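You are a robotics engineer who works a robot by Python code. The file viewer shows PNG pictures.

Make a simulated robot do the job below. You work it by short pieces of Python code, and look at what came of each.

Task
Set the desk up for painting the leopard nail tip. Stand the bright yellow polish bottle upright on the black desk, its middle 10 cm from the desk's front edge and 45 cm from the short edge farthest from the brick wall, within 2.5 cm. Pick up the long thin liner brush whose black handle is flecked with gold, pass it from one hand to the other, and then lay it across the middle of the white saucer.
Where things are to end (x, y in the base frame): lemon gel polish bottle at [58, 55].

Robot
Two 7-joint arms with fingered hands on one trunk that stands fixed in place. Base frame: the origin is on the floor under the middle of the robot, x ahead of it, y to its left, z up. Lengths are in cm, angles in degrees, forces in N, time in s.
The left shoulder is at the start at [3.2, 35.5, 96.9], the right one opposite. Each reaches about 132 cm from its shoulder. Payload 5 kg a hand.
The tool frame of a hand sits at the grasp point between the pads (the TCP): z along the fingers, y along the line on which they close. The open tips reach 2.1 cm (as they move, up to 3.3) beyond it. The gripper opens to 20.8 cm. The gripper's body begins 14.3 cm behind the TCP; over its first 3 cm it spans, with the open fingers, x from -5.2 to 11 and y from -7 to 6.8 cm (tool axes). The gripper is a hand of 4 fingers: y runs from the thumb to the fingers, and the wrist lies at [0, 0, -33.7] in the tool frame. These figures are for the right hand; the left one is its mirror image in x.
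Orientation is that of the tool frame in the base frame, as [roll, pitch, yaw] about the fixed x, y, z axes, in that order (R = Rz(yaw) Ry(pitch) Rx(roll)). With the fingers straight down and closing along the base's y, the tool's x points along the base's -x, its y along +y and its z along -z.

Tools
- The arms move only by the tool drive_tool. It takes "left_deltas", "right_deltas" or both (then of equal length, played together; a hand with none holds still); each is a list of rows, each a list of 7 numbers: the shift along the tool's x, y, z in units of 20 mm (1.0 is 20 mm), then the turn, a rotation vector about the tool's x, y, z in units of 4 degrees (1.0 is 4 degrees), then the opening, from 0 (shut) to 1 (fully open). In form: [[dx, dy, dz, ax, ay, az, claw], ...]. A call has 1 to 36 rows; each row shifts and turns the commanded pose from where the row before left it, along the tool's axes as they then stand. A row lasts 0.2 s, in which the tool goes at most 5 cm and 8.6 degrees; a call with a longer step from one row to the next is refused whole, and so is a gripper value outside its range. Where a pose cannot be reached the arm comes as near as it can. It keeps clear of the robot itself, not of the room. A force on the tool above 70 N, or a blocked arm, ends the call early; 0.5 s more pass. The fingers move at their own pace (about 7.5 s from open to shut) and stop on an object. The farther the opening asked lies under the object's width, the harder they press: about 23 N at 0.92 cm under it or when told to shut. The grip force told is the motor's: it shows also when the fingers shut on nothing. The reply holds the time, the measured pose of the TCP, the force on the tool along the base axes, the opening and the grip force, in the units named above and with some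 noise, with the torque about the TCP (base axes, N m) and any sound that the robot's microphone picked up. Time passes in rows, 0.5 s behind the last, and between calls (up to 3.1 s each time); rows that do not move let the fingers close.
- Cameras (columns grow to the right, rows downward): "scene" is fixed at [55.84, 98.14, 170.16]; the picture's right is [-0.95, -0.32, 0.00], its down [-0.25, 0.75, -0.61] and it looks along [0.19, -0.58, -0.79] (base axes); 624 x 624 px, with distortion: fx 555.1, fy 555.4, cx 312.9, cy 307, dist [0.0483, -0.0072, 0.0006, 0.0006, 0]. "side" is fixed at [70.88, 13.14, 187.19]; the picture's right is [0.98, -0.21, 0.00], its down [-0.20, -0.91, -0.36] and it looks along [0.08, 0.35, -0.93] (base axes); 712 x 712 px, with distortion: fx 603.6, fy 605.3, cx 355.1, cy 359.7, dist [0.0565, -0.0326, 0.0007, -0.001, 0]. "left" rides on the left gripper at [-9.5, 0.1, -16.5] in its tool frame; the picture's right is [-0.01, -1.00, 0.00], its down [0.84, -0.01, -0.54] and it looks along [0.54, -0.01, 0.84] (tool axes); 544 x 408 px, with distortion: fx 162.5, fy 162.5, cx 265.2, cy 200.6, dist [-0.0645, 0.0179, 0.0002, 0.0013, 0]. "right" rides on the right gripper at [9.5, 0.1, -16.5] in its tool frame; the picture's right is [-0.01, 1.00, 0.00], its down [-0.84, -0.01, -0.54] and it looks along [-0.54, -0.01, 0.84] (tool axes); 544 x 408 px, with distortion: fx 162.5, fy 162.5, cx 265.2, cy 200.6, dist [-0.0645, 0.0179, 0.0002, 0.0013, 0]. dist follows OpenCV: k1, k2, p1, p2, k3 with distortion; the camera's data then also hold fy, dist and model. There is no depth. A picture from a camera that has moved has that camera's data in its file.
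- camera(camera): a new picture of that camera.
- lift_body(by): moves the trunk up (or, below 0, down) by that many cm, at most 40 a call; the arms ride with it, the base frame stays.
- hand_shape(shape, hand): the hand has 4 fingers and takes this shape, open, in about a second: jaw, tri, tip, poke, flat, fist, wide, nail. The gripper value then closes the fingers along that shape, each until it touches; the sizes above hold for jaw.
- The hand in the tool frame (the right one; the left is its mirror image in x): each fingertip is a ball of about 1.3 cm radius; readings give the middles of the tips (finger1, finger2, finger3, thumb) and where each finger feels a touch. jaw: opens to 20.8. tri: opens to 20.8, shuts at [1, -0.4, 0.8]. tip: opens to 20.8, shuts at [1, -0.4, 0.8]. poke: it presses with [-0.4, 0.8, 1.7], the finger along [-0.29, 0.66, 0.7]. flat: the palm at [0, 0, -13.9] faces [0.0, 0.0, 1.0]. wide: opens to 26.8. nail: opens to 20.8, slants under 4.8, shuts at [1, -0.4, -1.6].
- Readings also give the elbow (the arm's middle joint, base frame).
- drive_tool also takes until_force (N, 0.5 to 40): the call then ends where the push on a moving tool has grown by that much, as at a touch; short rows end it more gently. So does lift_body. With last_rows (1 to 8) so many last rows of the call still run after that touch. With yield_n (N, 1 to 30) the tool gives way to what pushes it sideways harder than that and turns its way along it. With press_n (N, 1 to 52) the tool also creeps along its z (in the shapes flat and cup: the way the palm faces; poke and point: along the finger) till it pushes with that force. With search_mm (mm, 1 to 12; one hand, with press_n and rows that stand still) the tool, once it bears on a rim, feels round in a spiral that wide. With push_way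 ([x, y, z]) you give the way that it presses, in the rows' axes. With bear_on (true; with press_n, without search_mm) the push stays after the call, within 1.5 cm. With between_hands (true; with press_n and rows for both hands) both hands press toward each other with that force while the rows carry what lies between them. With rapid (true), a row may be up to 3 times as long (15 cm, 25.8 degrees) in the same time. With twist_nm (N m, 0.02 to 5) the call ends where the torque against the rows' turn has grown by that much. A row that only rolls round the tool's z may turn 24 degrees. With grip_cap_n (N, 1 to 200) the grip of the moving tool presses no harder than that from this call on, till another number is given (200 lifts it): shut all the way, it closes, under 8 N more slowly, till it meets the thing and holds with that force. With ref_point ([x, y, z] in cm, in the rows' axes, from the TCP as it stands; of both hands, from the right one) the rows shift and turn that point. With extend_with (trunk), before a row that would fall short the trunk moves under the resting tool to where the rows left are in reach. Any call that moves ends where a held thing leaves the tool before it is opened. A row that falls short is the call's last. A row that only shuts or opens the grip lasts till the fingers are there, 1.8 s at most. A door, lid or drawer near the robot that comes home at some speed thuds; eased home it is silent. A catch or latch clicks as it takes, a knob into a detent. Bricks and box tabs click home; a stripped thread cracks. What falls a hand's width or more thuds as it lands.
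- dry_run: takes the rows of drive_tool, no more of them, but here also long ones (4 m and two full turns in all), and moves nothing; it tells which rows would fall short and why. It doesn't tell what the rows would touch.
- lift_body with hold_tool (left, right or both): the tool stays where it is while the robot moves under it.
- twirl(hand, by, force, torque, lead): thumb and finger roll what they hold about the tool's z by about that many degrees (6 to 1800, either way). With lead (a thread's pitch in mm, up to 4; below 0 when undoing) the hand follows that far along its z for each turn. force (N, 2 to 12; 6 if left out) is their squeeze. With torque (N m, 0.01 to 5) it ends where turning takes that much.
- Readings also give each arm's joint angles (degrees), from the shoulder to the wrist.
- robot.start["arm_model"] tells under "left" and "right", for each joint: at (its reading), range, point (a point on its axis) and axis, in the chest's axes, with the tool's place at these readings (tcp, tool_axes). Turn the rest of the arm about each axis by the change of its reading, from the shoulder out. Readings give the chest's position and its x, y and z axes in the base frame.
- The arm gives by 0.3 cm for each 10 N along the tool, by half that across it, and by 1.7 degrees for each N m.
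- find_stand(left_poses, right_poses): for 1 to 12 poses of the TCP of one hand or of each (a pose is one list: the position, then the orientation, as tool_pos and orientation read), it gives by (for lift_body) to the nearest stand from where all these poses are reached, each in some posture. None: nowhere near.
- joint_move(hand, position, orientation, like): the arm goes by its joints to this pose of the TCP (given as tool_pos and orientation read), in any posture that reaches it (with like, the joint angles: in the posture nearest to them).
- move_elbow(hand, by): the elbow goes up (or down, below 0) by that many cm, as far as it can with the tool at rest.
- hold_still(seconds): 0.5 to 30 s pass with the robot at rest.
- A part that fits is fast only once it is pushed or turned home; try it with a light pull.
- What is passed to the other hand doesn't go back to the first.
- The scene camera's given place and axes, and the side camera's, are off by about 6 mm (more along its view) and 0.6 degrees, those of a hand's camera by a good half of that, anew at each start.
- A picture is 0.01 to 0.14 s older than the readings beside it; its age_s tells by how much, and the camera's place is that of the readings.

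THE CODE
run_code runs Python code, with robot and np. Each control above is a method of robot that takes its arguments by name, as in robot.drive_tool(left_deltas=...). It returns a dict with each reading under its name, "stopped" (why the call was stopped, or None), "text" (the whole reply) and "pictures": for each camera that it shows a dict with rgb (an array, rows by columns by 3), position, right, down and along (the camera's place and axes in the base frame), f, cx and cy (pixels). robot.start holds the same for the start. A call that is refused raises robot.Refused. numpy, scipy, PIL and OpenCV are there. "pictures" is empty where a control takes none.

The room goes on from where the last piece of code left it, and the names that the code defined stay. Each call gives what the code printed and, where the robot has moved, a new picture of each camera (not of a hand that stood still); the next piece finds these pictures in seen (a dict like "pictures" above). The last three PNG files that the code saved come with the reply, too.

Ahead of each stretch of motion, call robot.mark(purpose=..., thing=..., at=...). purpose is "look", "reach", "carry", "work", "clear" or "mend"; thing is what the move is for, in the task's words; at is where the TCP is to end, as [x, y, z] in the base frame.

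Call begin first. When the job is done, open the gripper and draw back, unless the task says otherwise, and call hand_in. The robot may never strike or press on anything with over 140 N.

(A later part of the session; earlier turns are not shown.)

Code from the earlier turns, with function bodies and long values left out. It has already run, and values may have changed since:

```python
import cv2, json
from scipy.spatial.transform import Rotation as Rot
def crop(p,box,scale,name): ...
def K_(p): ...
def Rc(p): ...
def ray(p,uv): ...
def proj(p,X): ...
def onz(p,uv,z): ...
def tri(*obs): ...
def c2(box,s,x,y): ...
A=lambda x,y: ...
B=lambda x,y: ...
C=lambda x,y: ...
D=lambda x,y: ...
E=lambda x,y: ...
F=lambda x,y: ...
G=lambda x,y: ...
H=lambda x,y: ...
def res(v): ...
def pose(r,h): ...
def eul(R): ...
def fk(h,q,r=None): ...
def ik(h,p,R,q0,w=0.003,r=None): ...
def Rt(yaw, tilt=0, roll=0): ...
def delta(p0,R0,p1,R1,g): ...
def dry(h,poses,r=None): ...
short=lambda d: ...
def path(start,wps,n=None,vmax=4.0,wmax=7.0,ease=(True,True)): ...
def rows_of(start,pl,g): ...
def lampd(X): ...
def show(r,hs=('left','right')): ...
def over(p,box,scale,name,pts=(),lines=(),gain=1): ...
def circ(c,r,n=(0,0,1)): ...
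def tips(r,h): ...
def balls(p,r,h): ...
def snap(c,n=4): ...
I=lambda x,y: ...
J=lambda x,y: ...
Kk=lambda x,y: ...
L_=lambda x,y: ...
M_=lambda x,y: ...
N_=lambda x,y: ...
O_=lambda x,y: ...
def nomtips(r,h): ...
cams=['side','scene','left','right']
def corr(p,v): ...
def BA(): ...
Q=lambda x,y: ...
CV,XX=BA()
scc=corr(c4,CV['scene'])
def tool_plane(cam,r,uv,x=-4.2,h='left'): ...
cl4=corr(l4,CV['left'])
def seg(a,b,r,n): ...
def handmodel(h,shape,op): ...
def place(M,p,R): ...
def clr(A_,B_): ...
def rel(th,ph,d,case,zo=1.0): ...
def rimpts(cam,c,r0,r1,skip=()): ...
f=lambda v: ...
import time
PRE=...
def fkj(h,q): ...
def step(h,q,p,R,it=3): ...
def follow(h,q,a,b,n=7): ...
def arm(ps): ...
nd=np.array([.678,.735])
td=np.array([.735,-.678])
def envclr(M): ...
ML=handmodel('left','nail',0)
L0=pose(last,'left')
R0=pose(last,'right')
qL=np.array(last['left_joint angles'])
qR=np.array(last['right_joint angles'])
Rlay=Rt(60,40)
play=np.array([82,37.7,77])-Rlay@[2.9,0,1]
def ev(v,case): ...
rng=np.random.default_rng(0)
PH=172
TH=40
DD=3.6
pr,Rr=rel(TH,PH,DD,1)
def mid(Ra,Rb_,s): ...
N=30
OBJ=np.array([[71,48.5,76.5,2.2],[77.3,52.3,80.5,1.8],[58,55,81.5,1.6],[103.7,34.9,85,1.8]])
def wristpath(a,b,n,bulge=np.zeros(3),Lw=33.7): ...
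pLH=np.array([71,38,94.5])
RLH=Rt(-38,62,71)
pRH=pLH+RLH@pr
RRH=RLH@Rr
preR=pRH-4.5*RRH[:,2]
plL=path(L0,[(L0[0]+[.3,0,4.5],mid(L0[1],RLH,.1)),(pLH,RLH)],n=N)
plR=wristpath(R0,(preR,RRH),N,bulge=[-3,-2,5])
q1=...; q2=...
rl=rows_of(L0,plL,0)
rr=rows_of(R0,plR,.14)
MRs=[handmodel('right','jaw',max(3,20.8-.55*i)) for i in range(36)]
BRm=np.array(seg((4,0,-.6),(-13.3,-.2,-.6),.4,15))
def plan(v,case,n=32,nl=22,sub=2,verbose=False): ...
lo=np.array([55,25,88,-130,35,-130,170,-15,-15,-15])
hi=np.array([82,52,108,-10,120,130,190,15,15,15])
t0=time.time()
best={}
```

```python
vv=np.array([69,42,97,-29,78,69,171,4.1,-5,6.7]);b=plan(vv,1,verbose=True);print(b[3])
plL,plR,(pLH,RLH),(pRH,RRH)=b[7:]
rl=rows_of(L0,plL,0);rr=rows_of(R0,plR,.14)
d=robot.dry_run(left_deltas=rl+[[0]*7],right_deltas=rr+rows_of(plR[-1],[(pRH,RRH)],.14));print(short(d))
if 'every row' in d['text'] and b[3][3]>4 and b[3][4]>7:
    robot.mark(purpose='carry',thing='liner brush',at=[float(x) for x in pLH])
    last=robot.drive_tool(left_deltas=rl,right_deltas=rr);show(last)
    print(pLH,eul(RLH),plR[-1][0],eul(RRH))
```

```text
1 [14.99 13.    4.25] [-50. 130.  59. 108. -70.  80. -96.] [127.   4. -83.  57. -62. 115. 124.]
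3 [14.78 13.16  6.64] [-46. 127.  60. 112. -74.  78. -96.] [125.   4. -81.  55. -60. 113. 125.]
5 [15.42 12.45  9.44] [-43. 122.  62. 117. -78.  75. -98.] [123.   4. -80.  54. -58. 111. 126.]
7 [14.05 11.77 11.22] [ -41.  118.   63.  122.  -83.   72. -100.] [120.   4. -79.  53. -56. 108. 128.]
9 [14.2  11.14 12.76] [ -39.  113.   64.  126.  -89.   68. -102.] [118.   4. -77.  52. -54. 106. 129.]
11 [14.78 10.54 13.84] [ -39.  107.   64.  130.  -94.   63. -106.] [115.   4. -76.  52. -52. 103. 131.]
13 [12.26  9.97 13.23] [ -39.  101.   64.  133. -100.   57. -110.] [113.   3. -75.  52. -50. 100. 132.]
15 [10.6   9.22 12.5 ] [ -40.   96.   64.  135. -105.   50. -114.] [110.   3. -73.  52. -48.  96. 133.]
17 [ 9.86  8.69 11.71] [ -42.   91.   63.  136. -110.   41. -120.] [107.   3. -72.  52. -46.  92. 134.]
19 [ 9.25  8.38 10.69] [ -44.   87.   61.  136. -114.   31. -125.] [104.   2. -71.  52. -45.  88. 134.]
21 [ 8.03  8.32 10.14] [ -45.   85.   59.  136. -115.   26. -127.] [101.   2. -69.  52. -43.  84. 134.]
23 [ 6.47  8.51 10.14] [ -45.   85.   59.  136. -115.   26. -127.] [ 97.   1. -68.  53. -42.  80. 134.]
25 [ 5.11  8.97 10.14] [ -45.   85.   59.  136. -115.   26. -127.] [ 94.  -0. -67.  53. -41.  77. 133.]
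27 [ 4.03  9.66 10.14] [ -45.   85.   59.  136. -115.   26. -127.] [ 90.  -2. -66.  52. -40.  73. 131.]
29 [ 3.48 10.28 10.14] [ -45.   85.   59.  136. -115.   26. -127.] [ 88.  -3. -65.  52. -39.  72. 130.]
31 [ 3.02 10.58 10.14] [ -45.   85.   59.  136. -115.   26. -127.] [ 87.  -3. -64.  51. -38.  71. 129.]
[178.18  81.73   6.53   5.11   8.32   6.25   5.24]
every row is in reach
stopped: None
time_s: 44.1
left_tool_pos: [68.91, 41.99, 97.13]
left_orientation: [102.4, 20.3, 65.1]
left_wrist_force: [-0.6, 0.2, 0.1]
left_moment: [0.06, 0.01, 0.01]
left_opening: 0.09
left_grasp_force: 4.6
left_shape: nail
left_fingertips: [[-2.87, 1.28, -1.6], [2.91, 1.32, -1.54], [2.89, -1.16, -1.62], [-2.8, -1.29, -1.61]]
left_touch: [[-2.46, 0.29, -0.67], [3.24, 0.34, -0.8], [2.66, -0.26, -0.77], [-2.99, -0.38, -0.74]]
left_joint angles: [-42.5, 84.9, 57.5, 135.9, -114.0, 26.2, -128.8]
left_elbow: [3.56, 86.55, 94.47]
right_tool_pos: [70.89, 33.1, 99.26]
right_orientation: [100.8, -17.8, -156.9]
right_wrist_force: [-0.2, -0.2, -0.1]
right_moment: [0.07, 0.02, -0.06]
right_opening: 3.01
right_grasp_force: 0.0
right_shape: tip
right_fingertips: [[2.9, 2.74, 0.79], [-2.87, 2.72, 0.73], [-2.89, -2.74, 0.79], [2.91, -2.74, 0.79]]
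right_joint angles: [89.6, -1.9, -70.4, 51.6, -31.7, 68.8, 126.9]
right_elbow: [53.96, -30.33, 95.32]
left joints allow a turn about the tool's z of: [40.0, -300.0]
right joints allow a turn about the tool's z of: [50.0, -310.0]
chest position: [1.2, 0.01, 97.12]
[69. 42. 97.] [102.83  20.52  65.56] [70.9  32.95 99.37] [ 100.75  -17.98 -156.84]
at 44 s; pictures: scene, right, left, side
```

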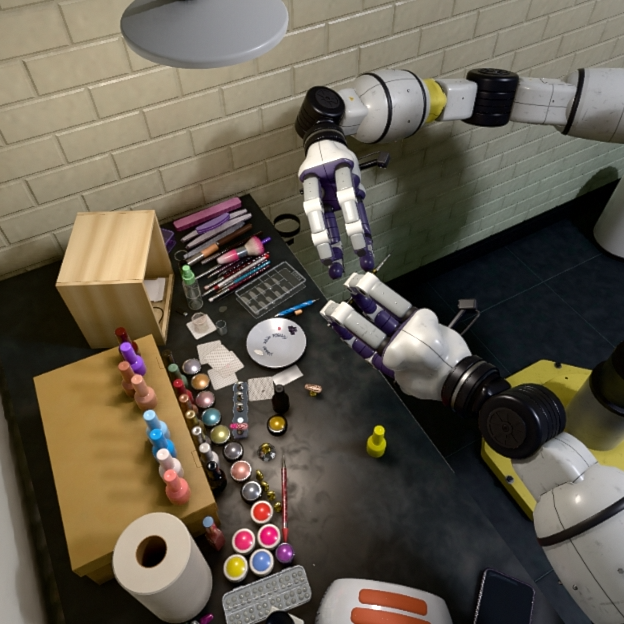

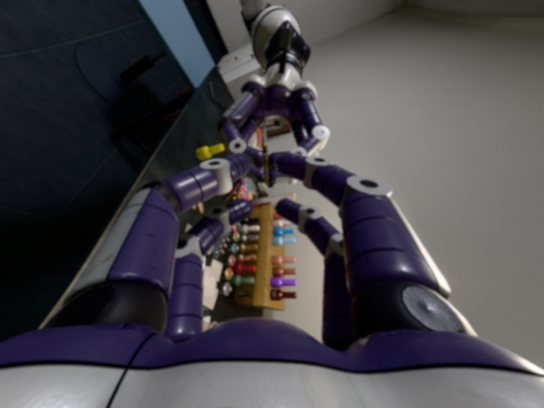

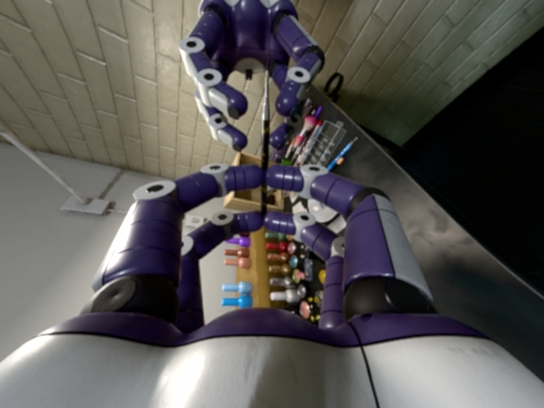

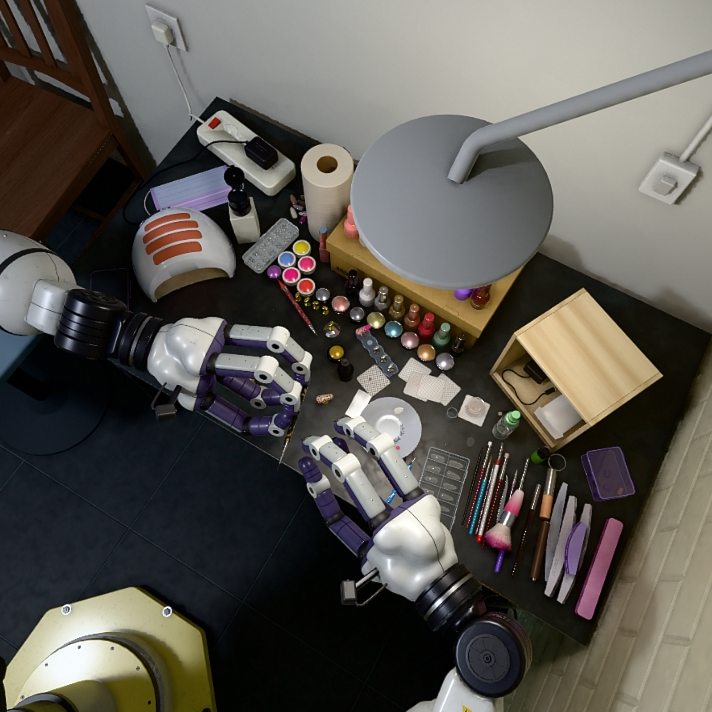

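```python
def allsnap(): return {c:snap(c) for c in cams}
def brushlines(cam,a,b,tipp):
    n=np.cross(b-a,a-cam['position']);n/=np.linalg.norm(n)
    return [np.array([a+s*.37*n,b+s*.37*n,tipp]) for s in(-1,1)]
H1=allsnap();rH1=last
p,R=pose(last,'left');ba,bb,bt=p+R@[4.1,.05,-.6],p+R@[-8.4,-.17,-.58],p+R@[-12.2,-.23,-.58]
for nm,box,sc_,fn in [('side',(262,385,362,485),10,'a.png'),('scene',(315,230,405,320),11,'b.png'),('left',(195,50,335,200),7,'c.png')]:
    cc=corr(H1[nm],CV[nm]);over(cc,box,sc_,fn,lines=brushlines(cc,ba,bb,bt)+balls(cc,last,'left')+balls(cc,last,'right'),gain=1.6)
for h,o in(('left',[-9.5,.1,-16.5]),('right',[9.5,.1,-16.5])): print(H1[h]['position']-(pose(last,h)[0]+pose(last,h)[1]@o))
```

```text
[0.09 0.11 0.06]
[ 0.08 -0.17  0.19]
at 44 s; pictures: a.png, b.png, c.png
```

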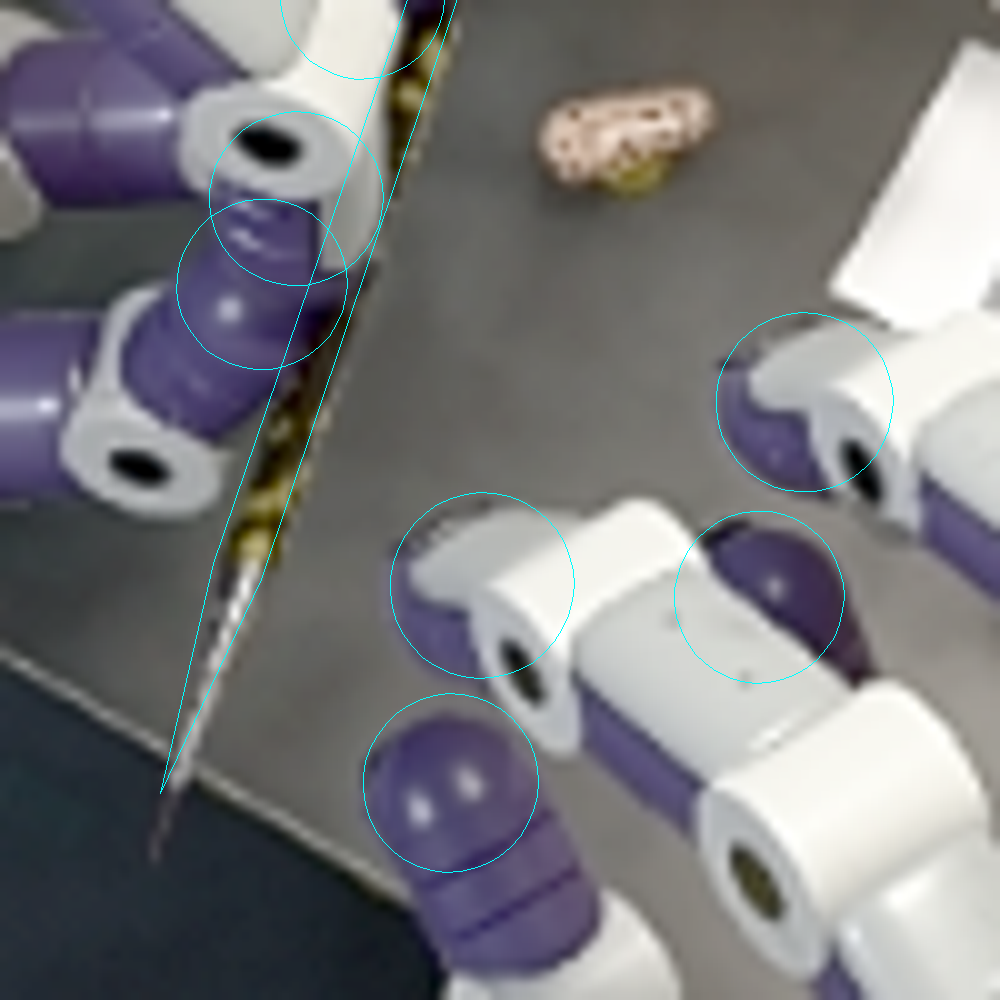

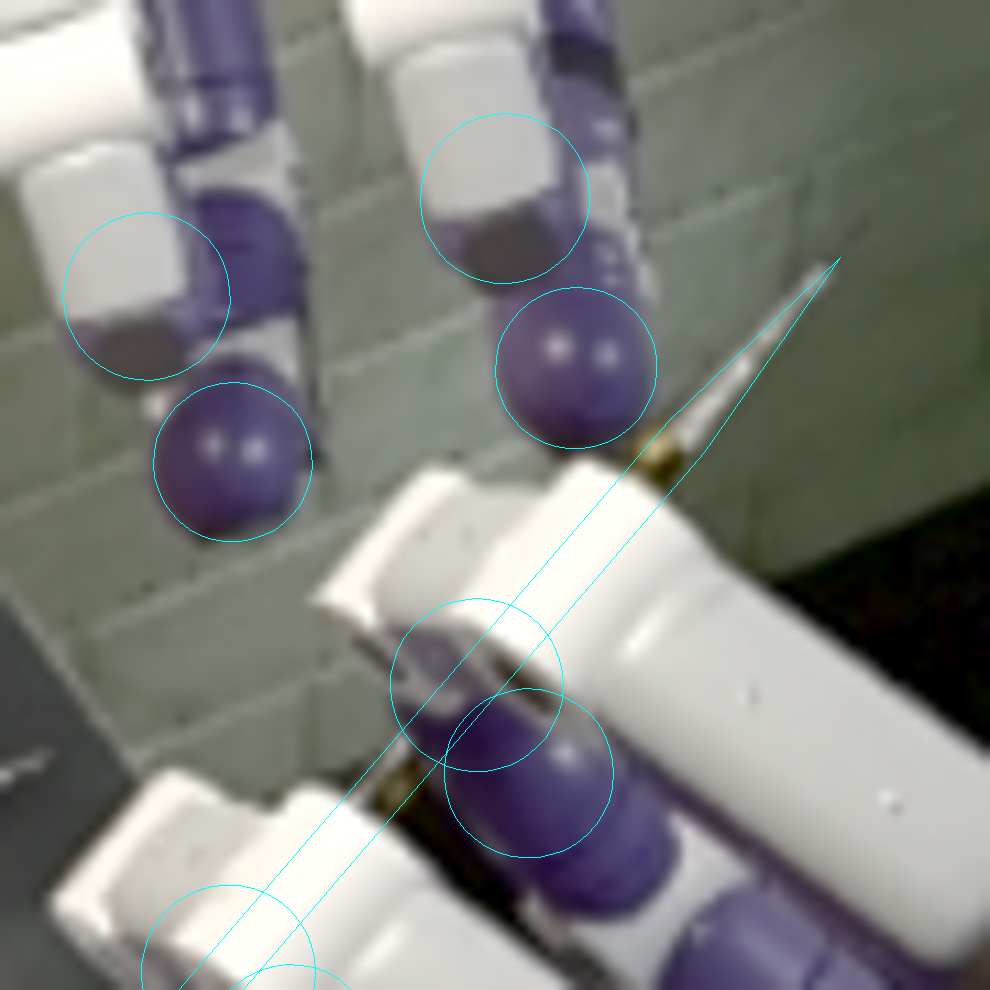

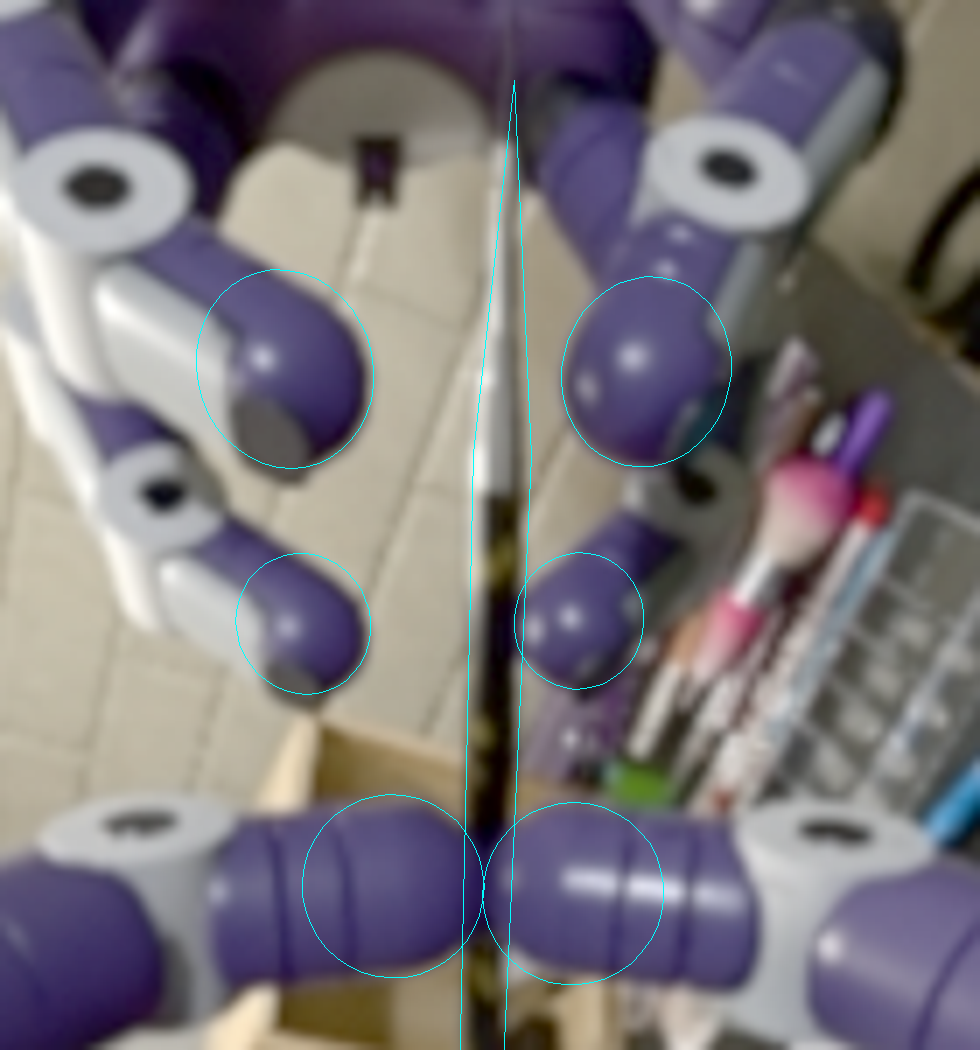

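```python
p,R=pose(last,'left');pr,Rr=rel(40,171,3.55,1,zo=.8);RRH=R@Rr;pRH=p+R@(pr+[0,0,.08])
robot.mark(purpose='reach',thing='liner brush',at=[float(x) for x in pRH])
st=pose(last,'right');pl=path(st,[(pRH,RRH)],n=7)
last=robot.drive_tool(right_deltas=rows_of(st,pl,[.14]*4+[.1]*3),grip_cap_n=7);show(last)
def relbrush(r):
    p,R=pose(r,'left');p2,R2=pose(r,'right');t=tips(r,'right');m=(t[0]+t[3])/2
    print('right pinch in left frame',R.T@(m-p))
relbrush(last)
def views(H_,r,lines=True):
    p,R=pose(r,'left');ba,bb,bt=p+R@[4.1,.05,-.6],p+R@[-8.4,-.17,-.58],p+R@[-12.2,-.23,-.58]
    for nm,box,sc_,fn in [('side',(255,385,345,475),11,'a.png'),('right',(205,95,325,235),7,'b.png'),('left',(195,50,335,200),7,'c.png')]:
        cc=corr(H_[nm],CV[nm]);over(cc,box,sc_,fn,lines=(brushlines(cc,ba,bb,bt)+balls(cc,r,'right')) if lines else (),gain=1.6)
H2=allsnap();views(H2,last)
```

```text
stopped: None
time_s: 46.0
left_tool_pos: [68.92, 41.99, 97.11]
left_orientation: [102.4, 20.3, 65.1]
left_wrist_force: [-0.1, -0.3, -0.6]
left_moment: [0.0, 0.01, 0.01]
left_opening: 0.07
left_grasp_force: 5.0
left_shape: nail
left_fingertips: [[-2.87, 1.28, -1.6], [2.88, 1.19, -1.62], [2.91, -1.31, -1.61], [-2.8, -1.29, -1.61]]
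left_touch: [[-2.5, 0.31, -0.65], [3.17, 0.32, -0.66], [2.94, -0.36, -0.58], [-3.08, -0.37, -0.79]]
left_joint angles: [-42.4, 84.9, 57.5, 135.9, -114.0, 26.2, -128.8]
left_elbow: [3.56, 86.55, 94.47]
right_tool_pos: [68.87, 36.9, 98.54]
right_orientation: [100.8, -18.0, -157.3]
right_wrist_force: [-0.5, 0.2, 0.3]
right_moment: [0.05, -0.02, -0.03]
right_opening: 2.03
right_grasp_force: 0.1
right_shape: tip
right_fingertips: [[2.83, 2.36, 0.93], [-2.94, 2.28, 0.89], [-2.82, -2.36, 0.92], [2.95, -2.39, 0.9]]
right_joint angles: [89.3, -4.1, -71.3, 52.7, -32.4, 65.3, 127.6]
right_elbow: [53.85, -28.4, 95.26]
right joints allow a turn about the tool's z of: [70.0, -310.0]
chest position: [1.21, 0.01, 97.11]
right pinch in left frame [-6.47 -0.2  -0.42]
at 46 s; pictures: scene, right, side, a.png, b.png, c.png
```

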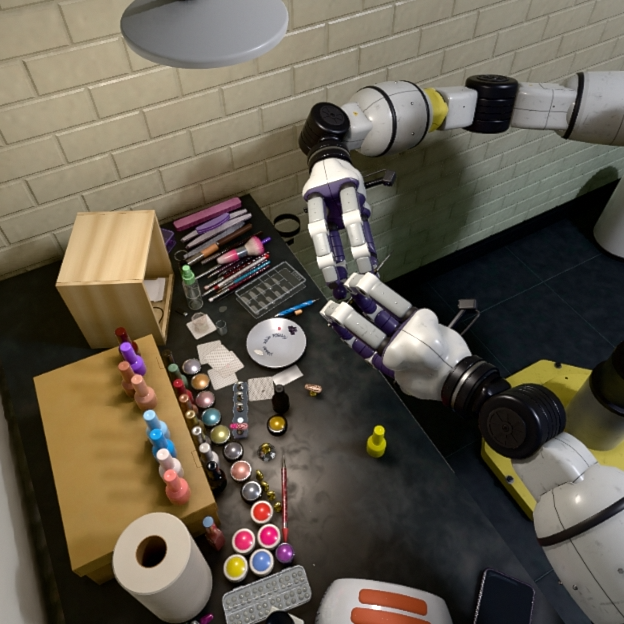

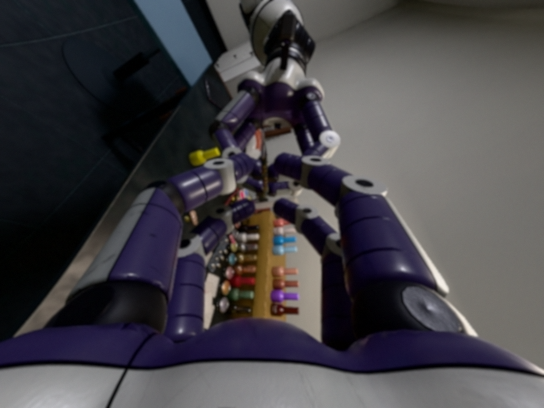

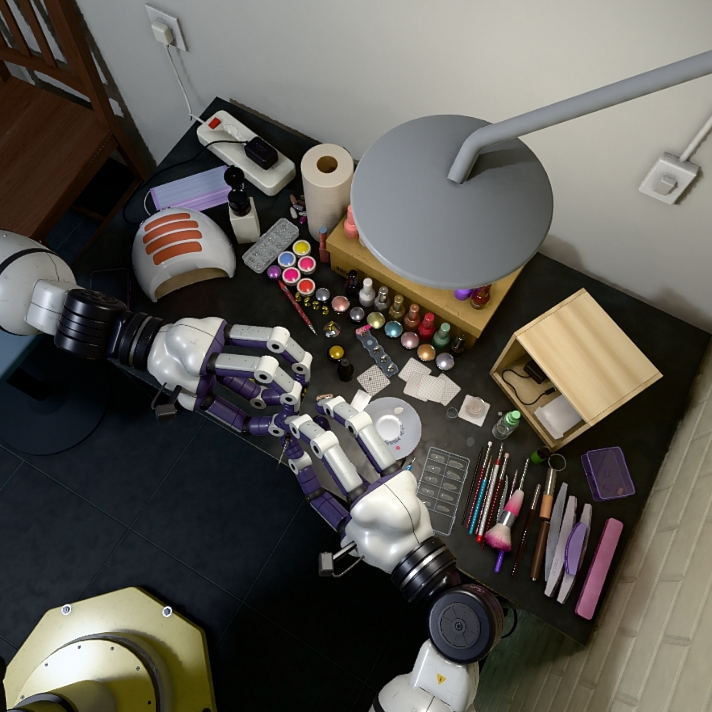

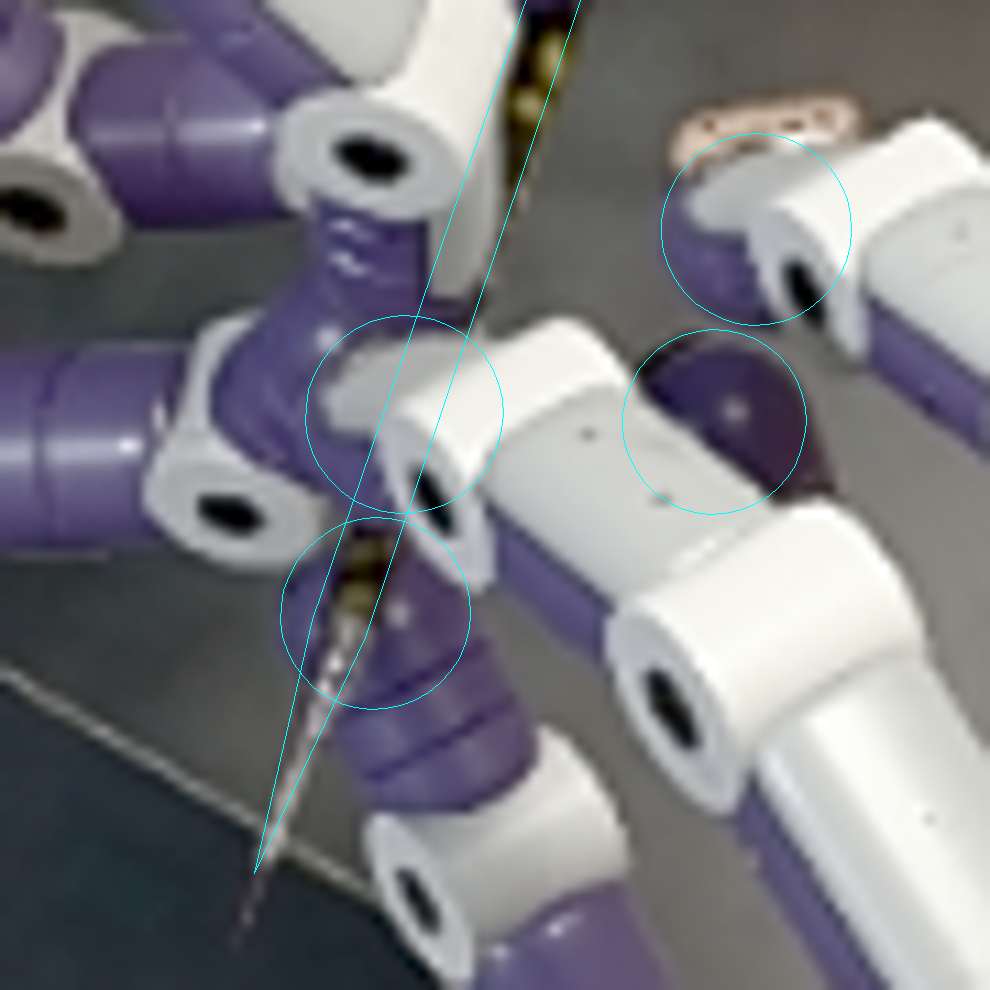

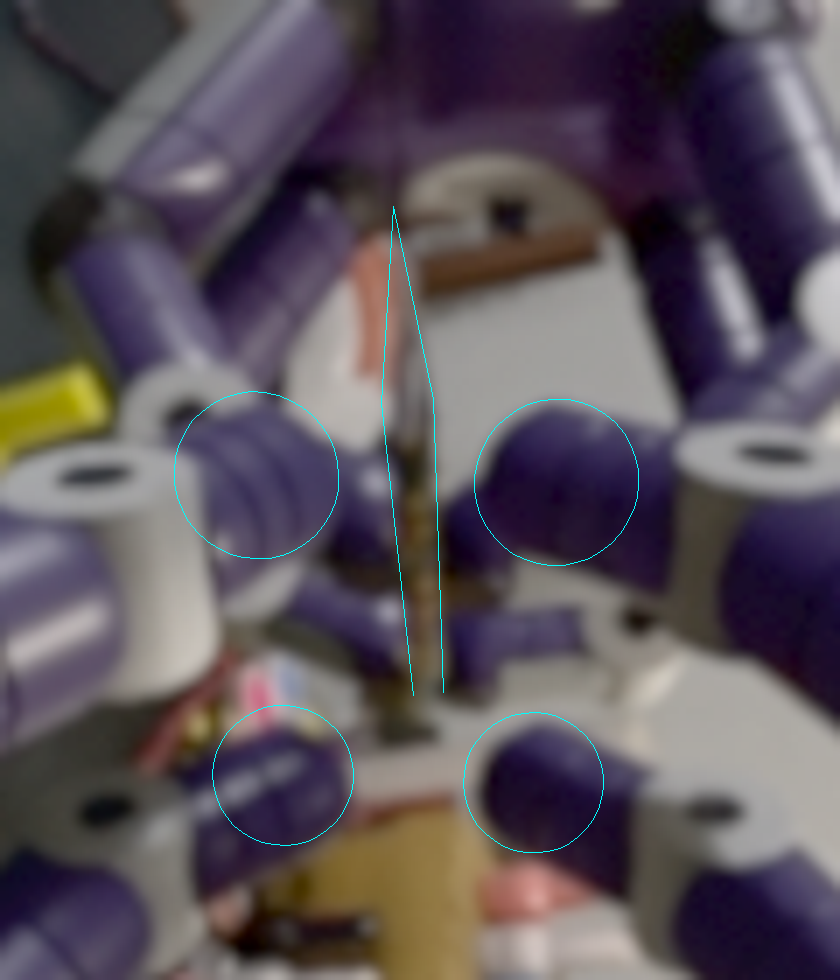

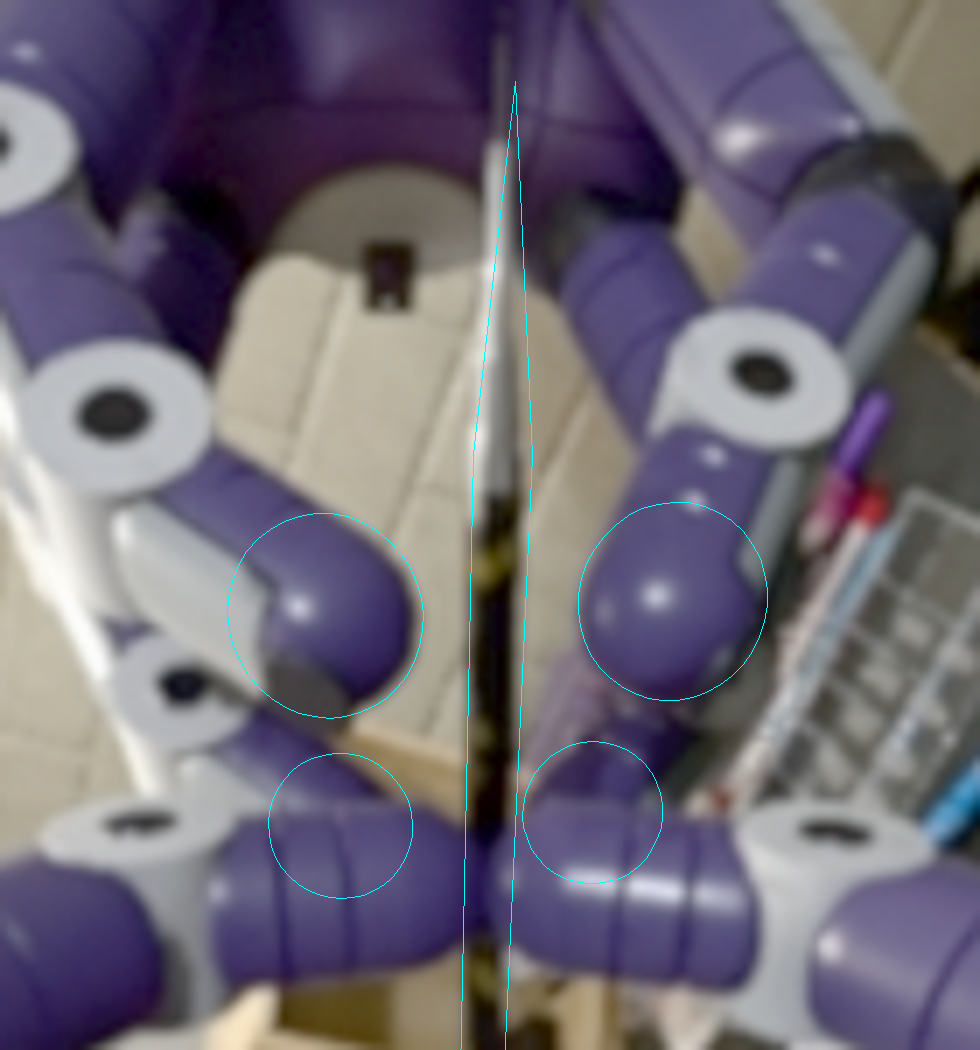

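```python
last=robot.drive_tool(right_deltas=[[0,0,0,0,0,0,0]]*3,grip_cap_n=7);show(last);relbrush(last)
H3=allsnap();rH3=last;views(H3,last,False)
```

```text
stopped: None
time_s: 47.4
left_tool_pos: [68.92, 41.99, 97.13]
left_orientation: [102.5, 20.5, 65.1]
left_wrist_force: [-0.5, 0.7, 0.9]
left_mean force: [-0.04, 0.42, 0.31]
left_moment: [0.0, 0.01, 0.0]
left_opening: 0.08
left_grasp_force: 4.4
left_shape: nail
left_fingertips: [[-2.87, 1.28, -1.6], [2.88, 1.19, -1.62], [2.91, -1.31, -1.61], [-2.8, -1.29, -1.61]]
left_touch: [[-2.62, 0.3, -0.64], [3.24, 0.3, -0.71], [2.96, -0.27, -0.68], [-3.03, -0.42, -0.82]]
left_joint angles: [-42.4, 84.9, 57.5, 135.9, -114.0, 26.2, -128.7]
left_elbow: [3.56, 86.55, 94.47]
right_tool_pos: [68.87, 36.9, 98.53]
right_orientation: [100.8, -18.0, -157.3]
right_wrist_force: [0.1, -0.8, -0.3]
right_mean force: [0.14, -0.09, 0.05]
right_moment: [0.04, -0.04, -0.05]
right_opening: 0.01
right_grasp_force: 7.0
right_shape: tip
right_fingertips: [[2.84, 1.45, 0.91], [-2.86, 1.11, 0.68], [-2.9, -1.04, 0.68], [2.92, -1.32, 0.91]]
right_touch: [[3.02, 0.42, 0.94], -, -, [3.07, -0.25, 0.94]]
right_joint angles: [89.3, -4.1, -71.3, 52.7, -32.4, 65.3, 127.5]
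right_elbow: [53.85, -28.4, 95.26]
right joints allow a turn about the tool's z of: [70.0, -310.0]
chest position: [1.21, 0.01, 97.11]
right pinch in left frame [-6.46 -0.17 -0.41]
at 47 s; pictures: scene, right, side, a.png, b.png, c.png
```

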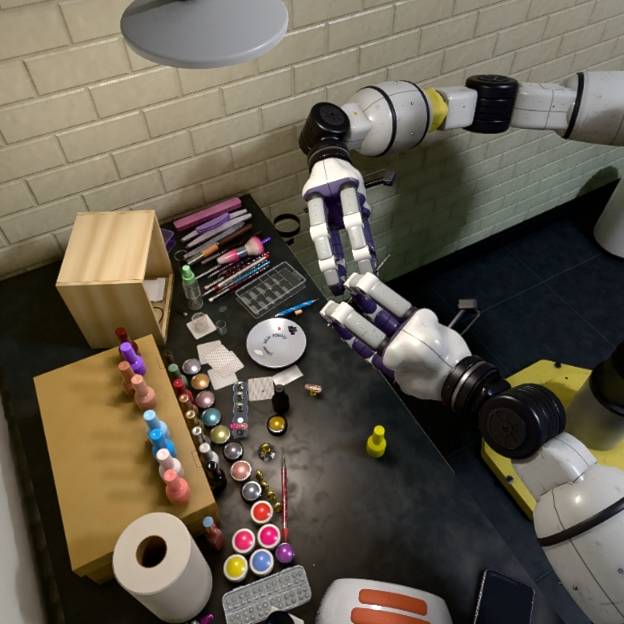

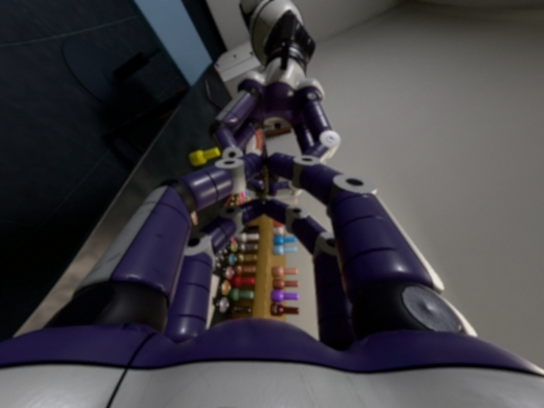

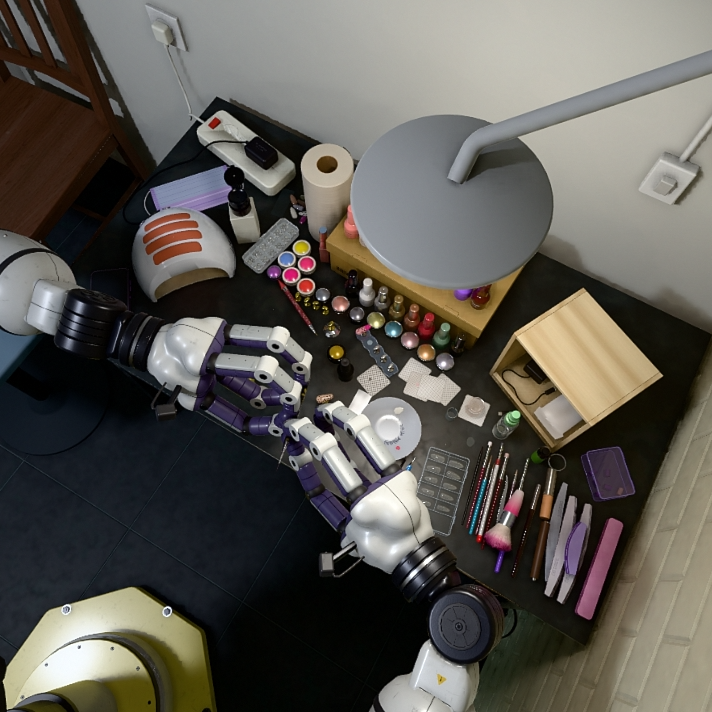

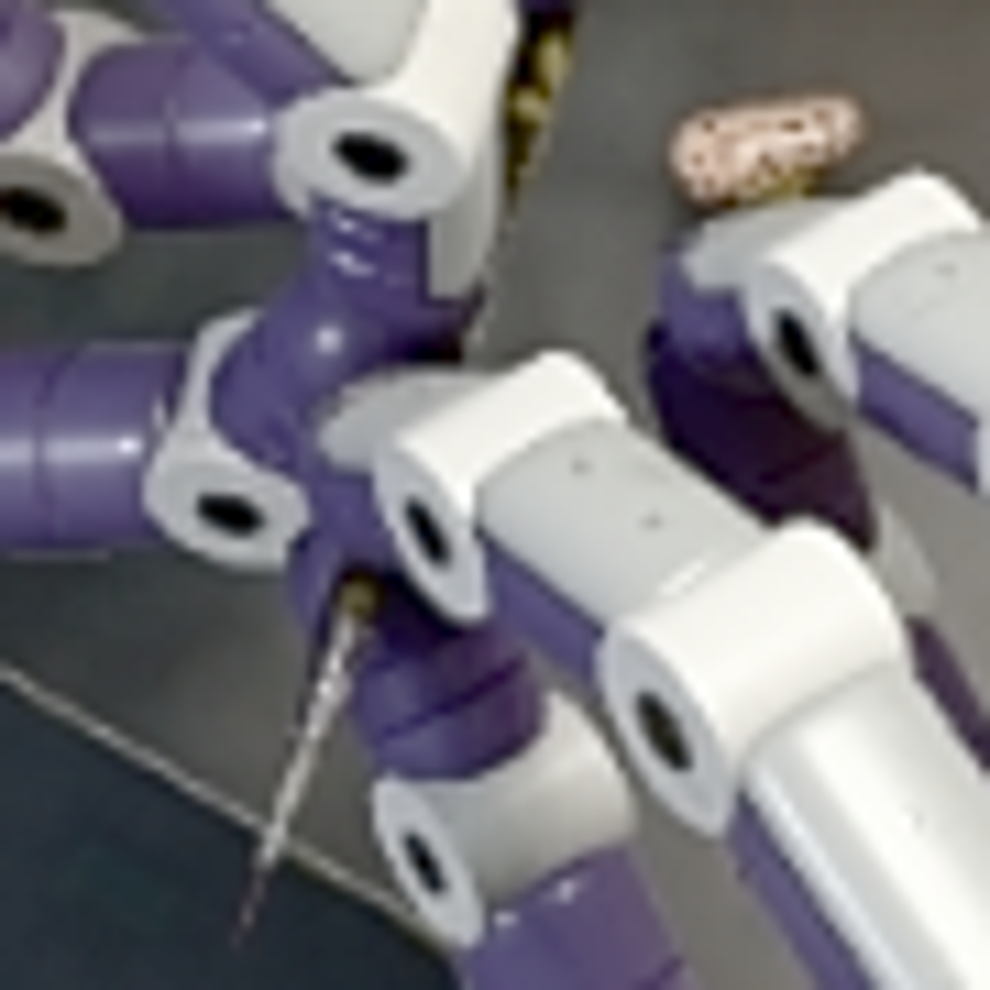

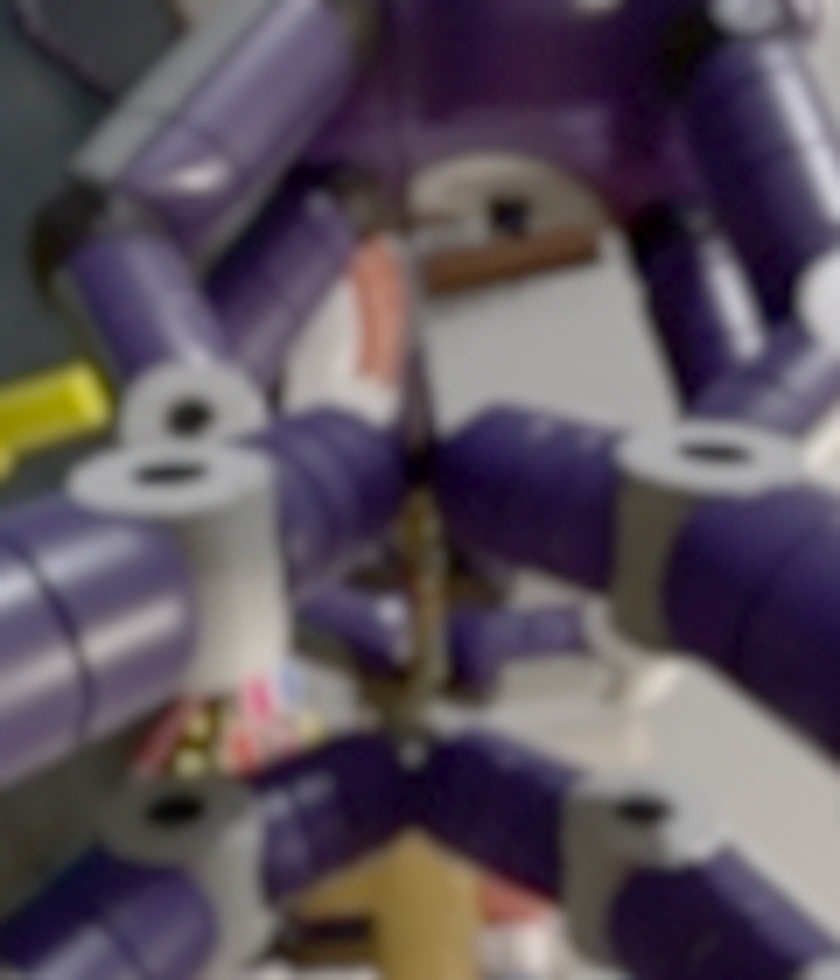

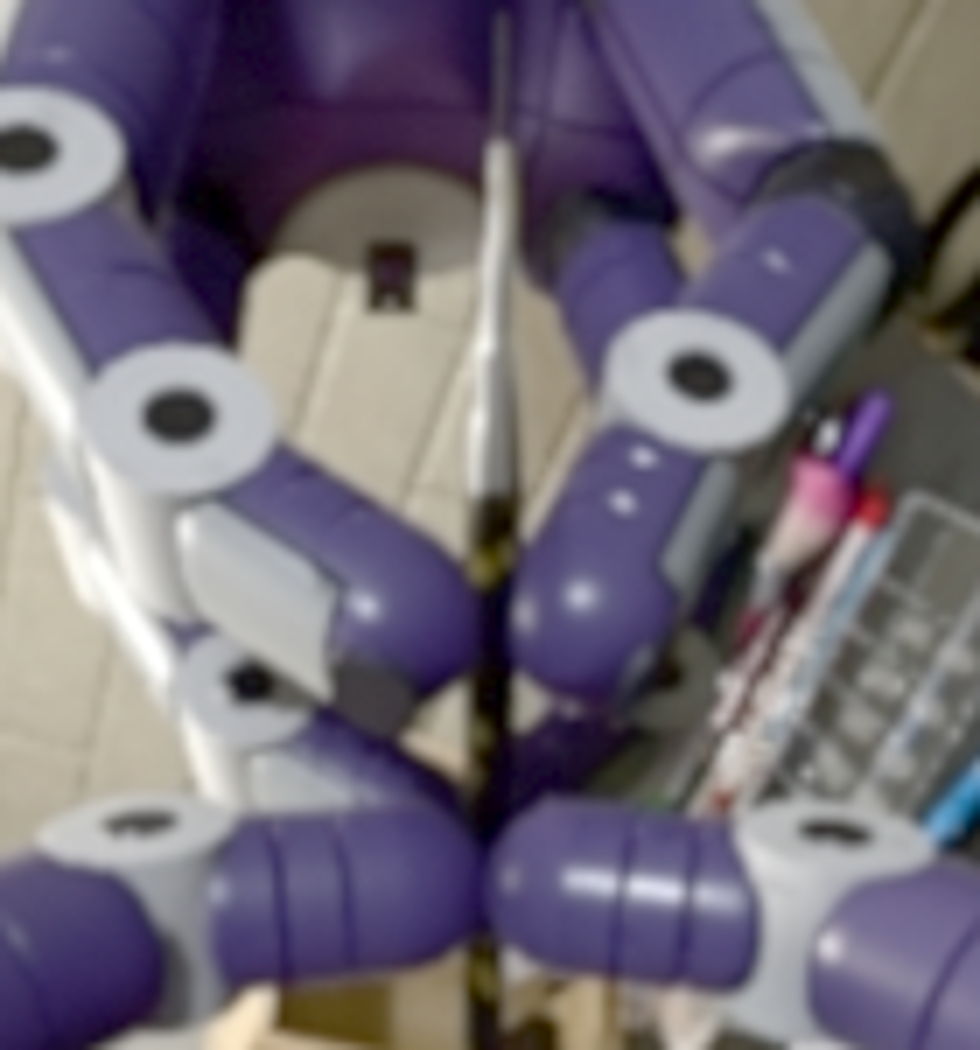

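```python
p,R=pose(last,'left');p2,R2=pose(last,'right')
e1R=R2.T@R@np.array([1,.008,-.008]);e1R/=np.linalg.norm(e1R);cR=np.array([3.03,.08,.95]);print(e1R,np.degrees(np.arctan2(e1R[2],-e1R[0])))
robot.mark(purpose='clear',thing='liner brush',at=[61.,53.,104.])
last=robot.drive_tool(left_deltas=[[0,0,0,0,0,0,.11]]);show(last)
H4=allsnap();views(H4,last,False)
```

```text
[-0.76  0.01  0.65] 40.38262360465414
stopped: None
time_s: 48.6
left_tool_pos: [68.92, 41.99, 97.11]
left_orientation: [102.5, 20.4, 65.1]
left_wrist_force: [0.5, 0.2, -0.2]
left_mean force: [-0.13, -0.05, 0.07]
left_moment: [0.03, -0.01, 0.01]
left_opening: 2.22
left_grasp_force: 0.0
left_shape: nail
left_fingertips: [[-2.87, 2.35, -1.65], [2.93, 2.34, -1.67], [2.92, -2.45, -1.57], [-2.94, -2.41, -1.6]]
left_joint angles: [-42.5, 84.9, 57.5, 135.9, -114.0, 26.2, -128.7]
left_elbow: [3.56, 86.55, 94.47]
right_tool_pos: [68.87, 36.9, 98.55]
right_orientation: [100.8, -18.0, -157.3]
right_wrist_force: [-0.6, 0.0, 0.2]
right_mean force: [-0.1, -0.51, 0.03]
right_moment: [0.02, -0.02, 0.03]
right_opening: 0.01
right_grasp_force: 6.9
right_shape: tip
right_fingertips: [[2.84, 1.45, 0.91], [-2.86, 1.11, 0.68], [-2.9, -1.04, 0.68], [2.92, -1.32, 0.91]]
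right_touch: [[3.01, 0.53, 0.96], -, -, [2.95, -0.17, 0.86]]
right_joint angles: [89.3, -4.1, -71.3, 52.7, -32.4, 65.2, 127.6]
right_elbow: [53.85, -28.4, 95.26]
left joints allow a turn about the tool's z of: [40.0, -300.0]
chest position: [1.21, 0.01, 97.11]
at 49 s; pictures: scene, left, side, a.png, b.png, c.png
```

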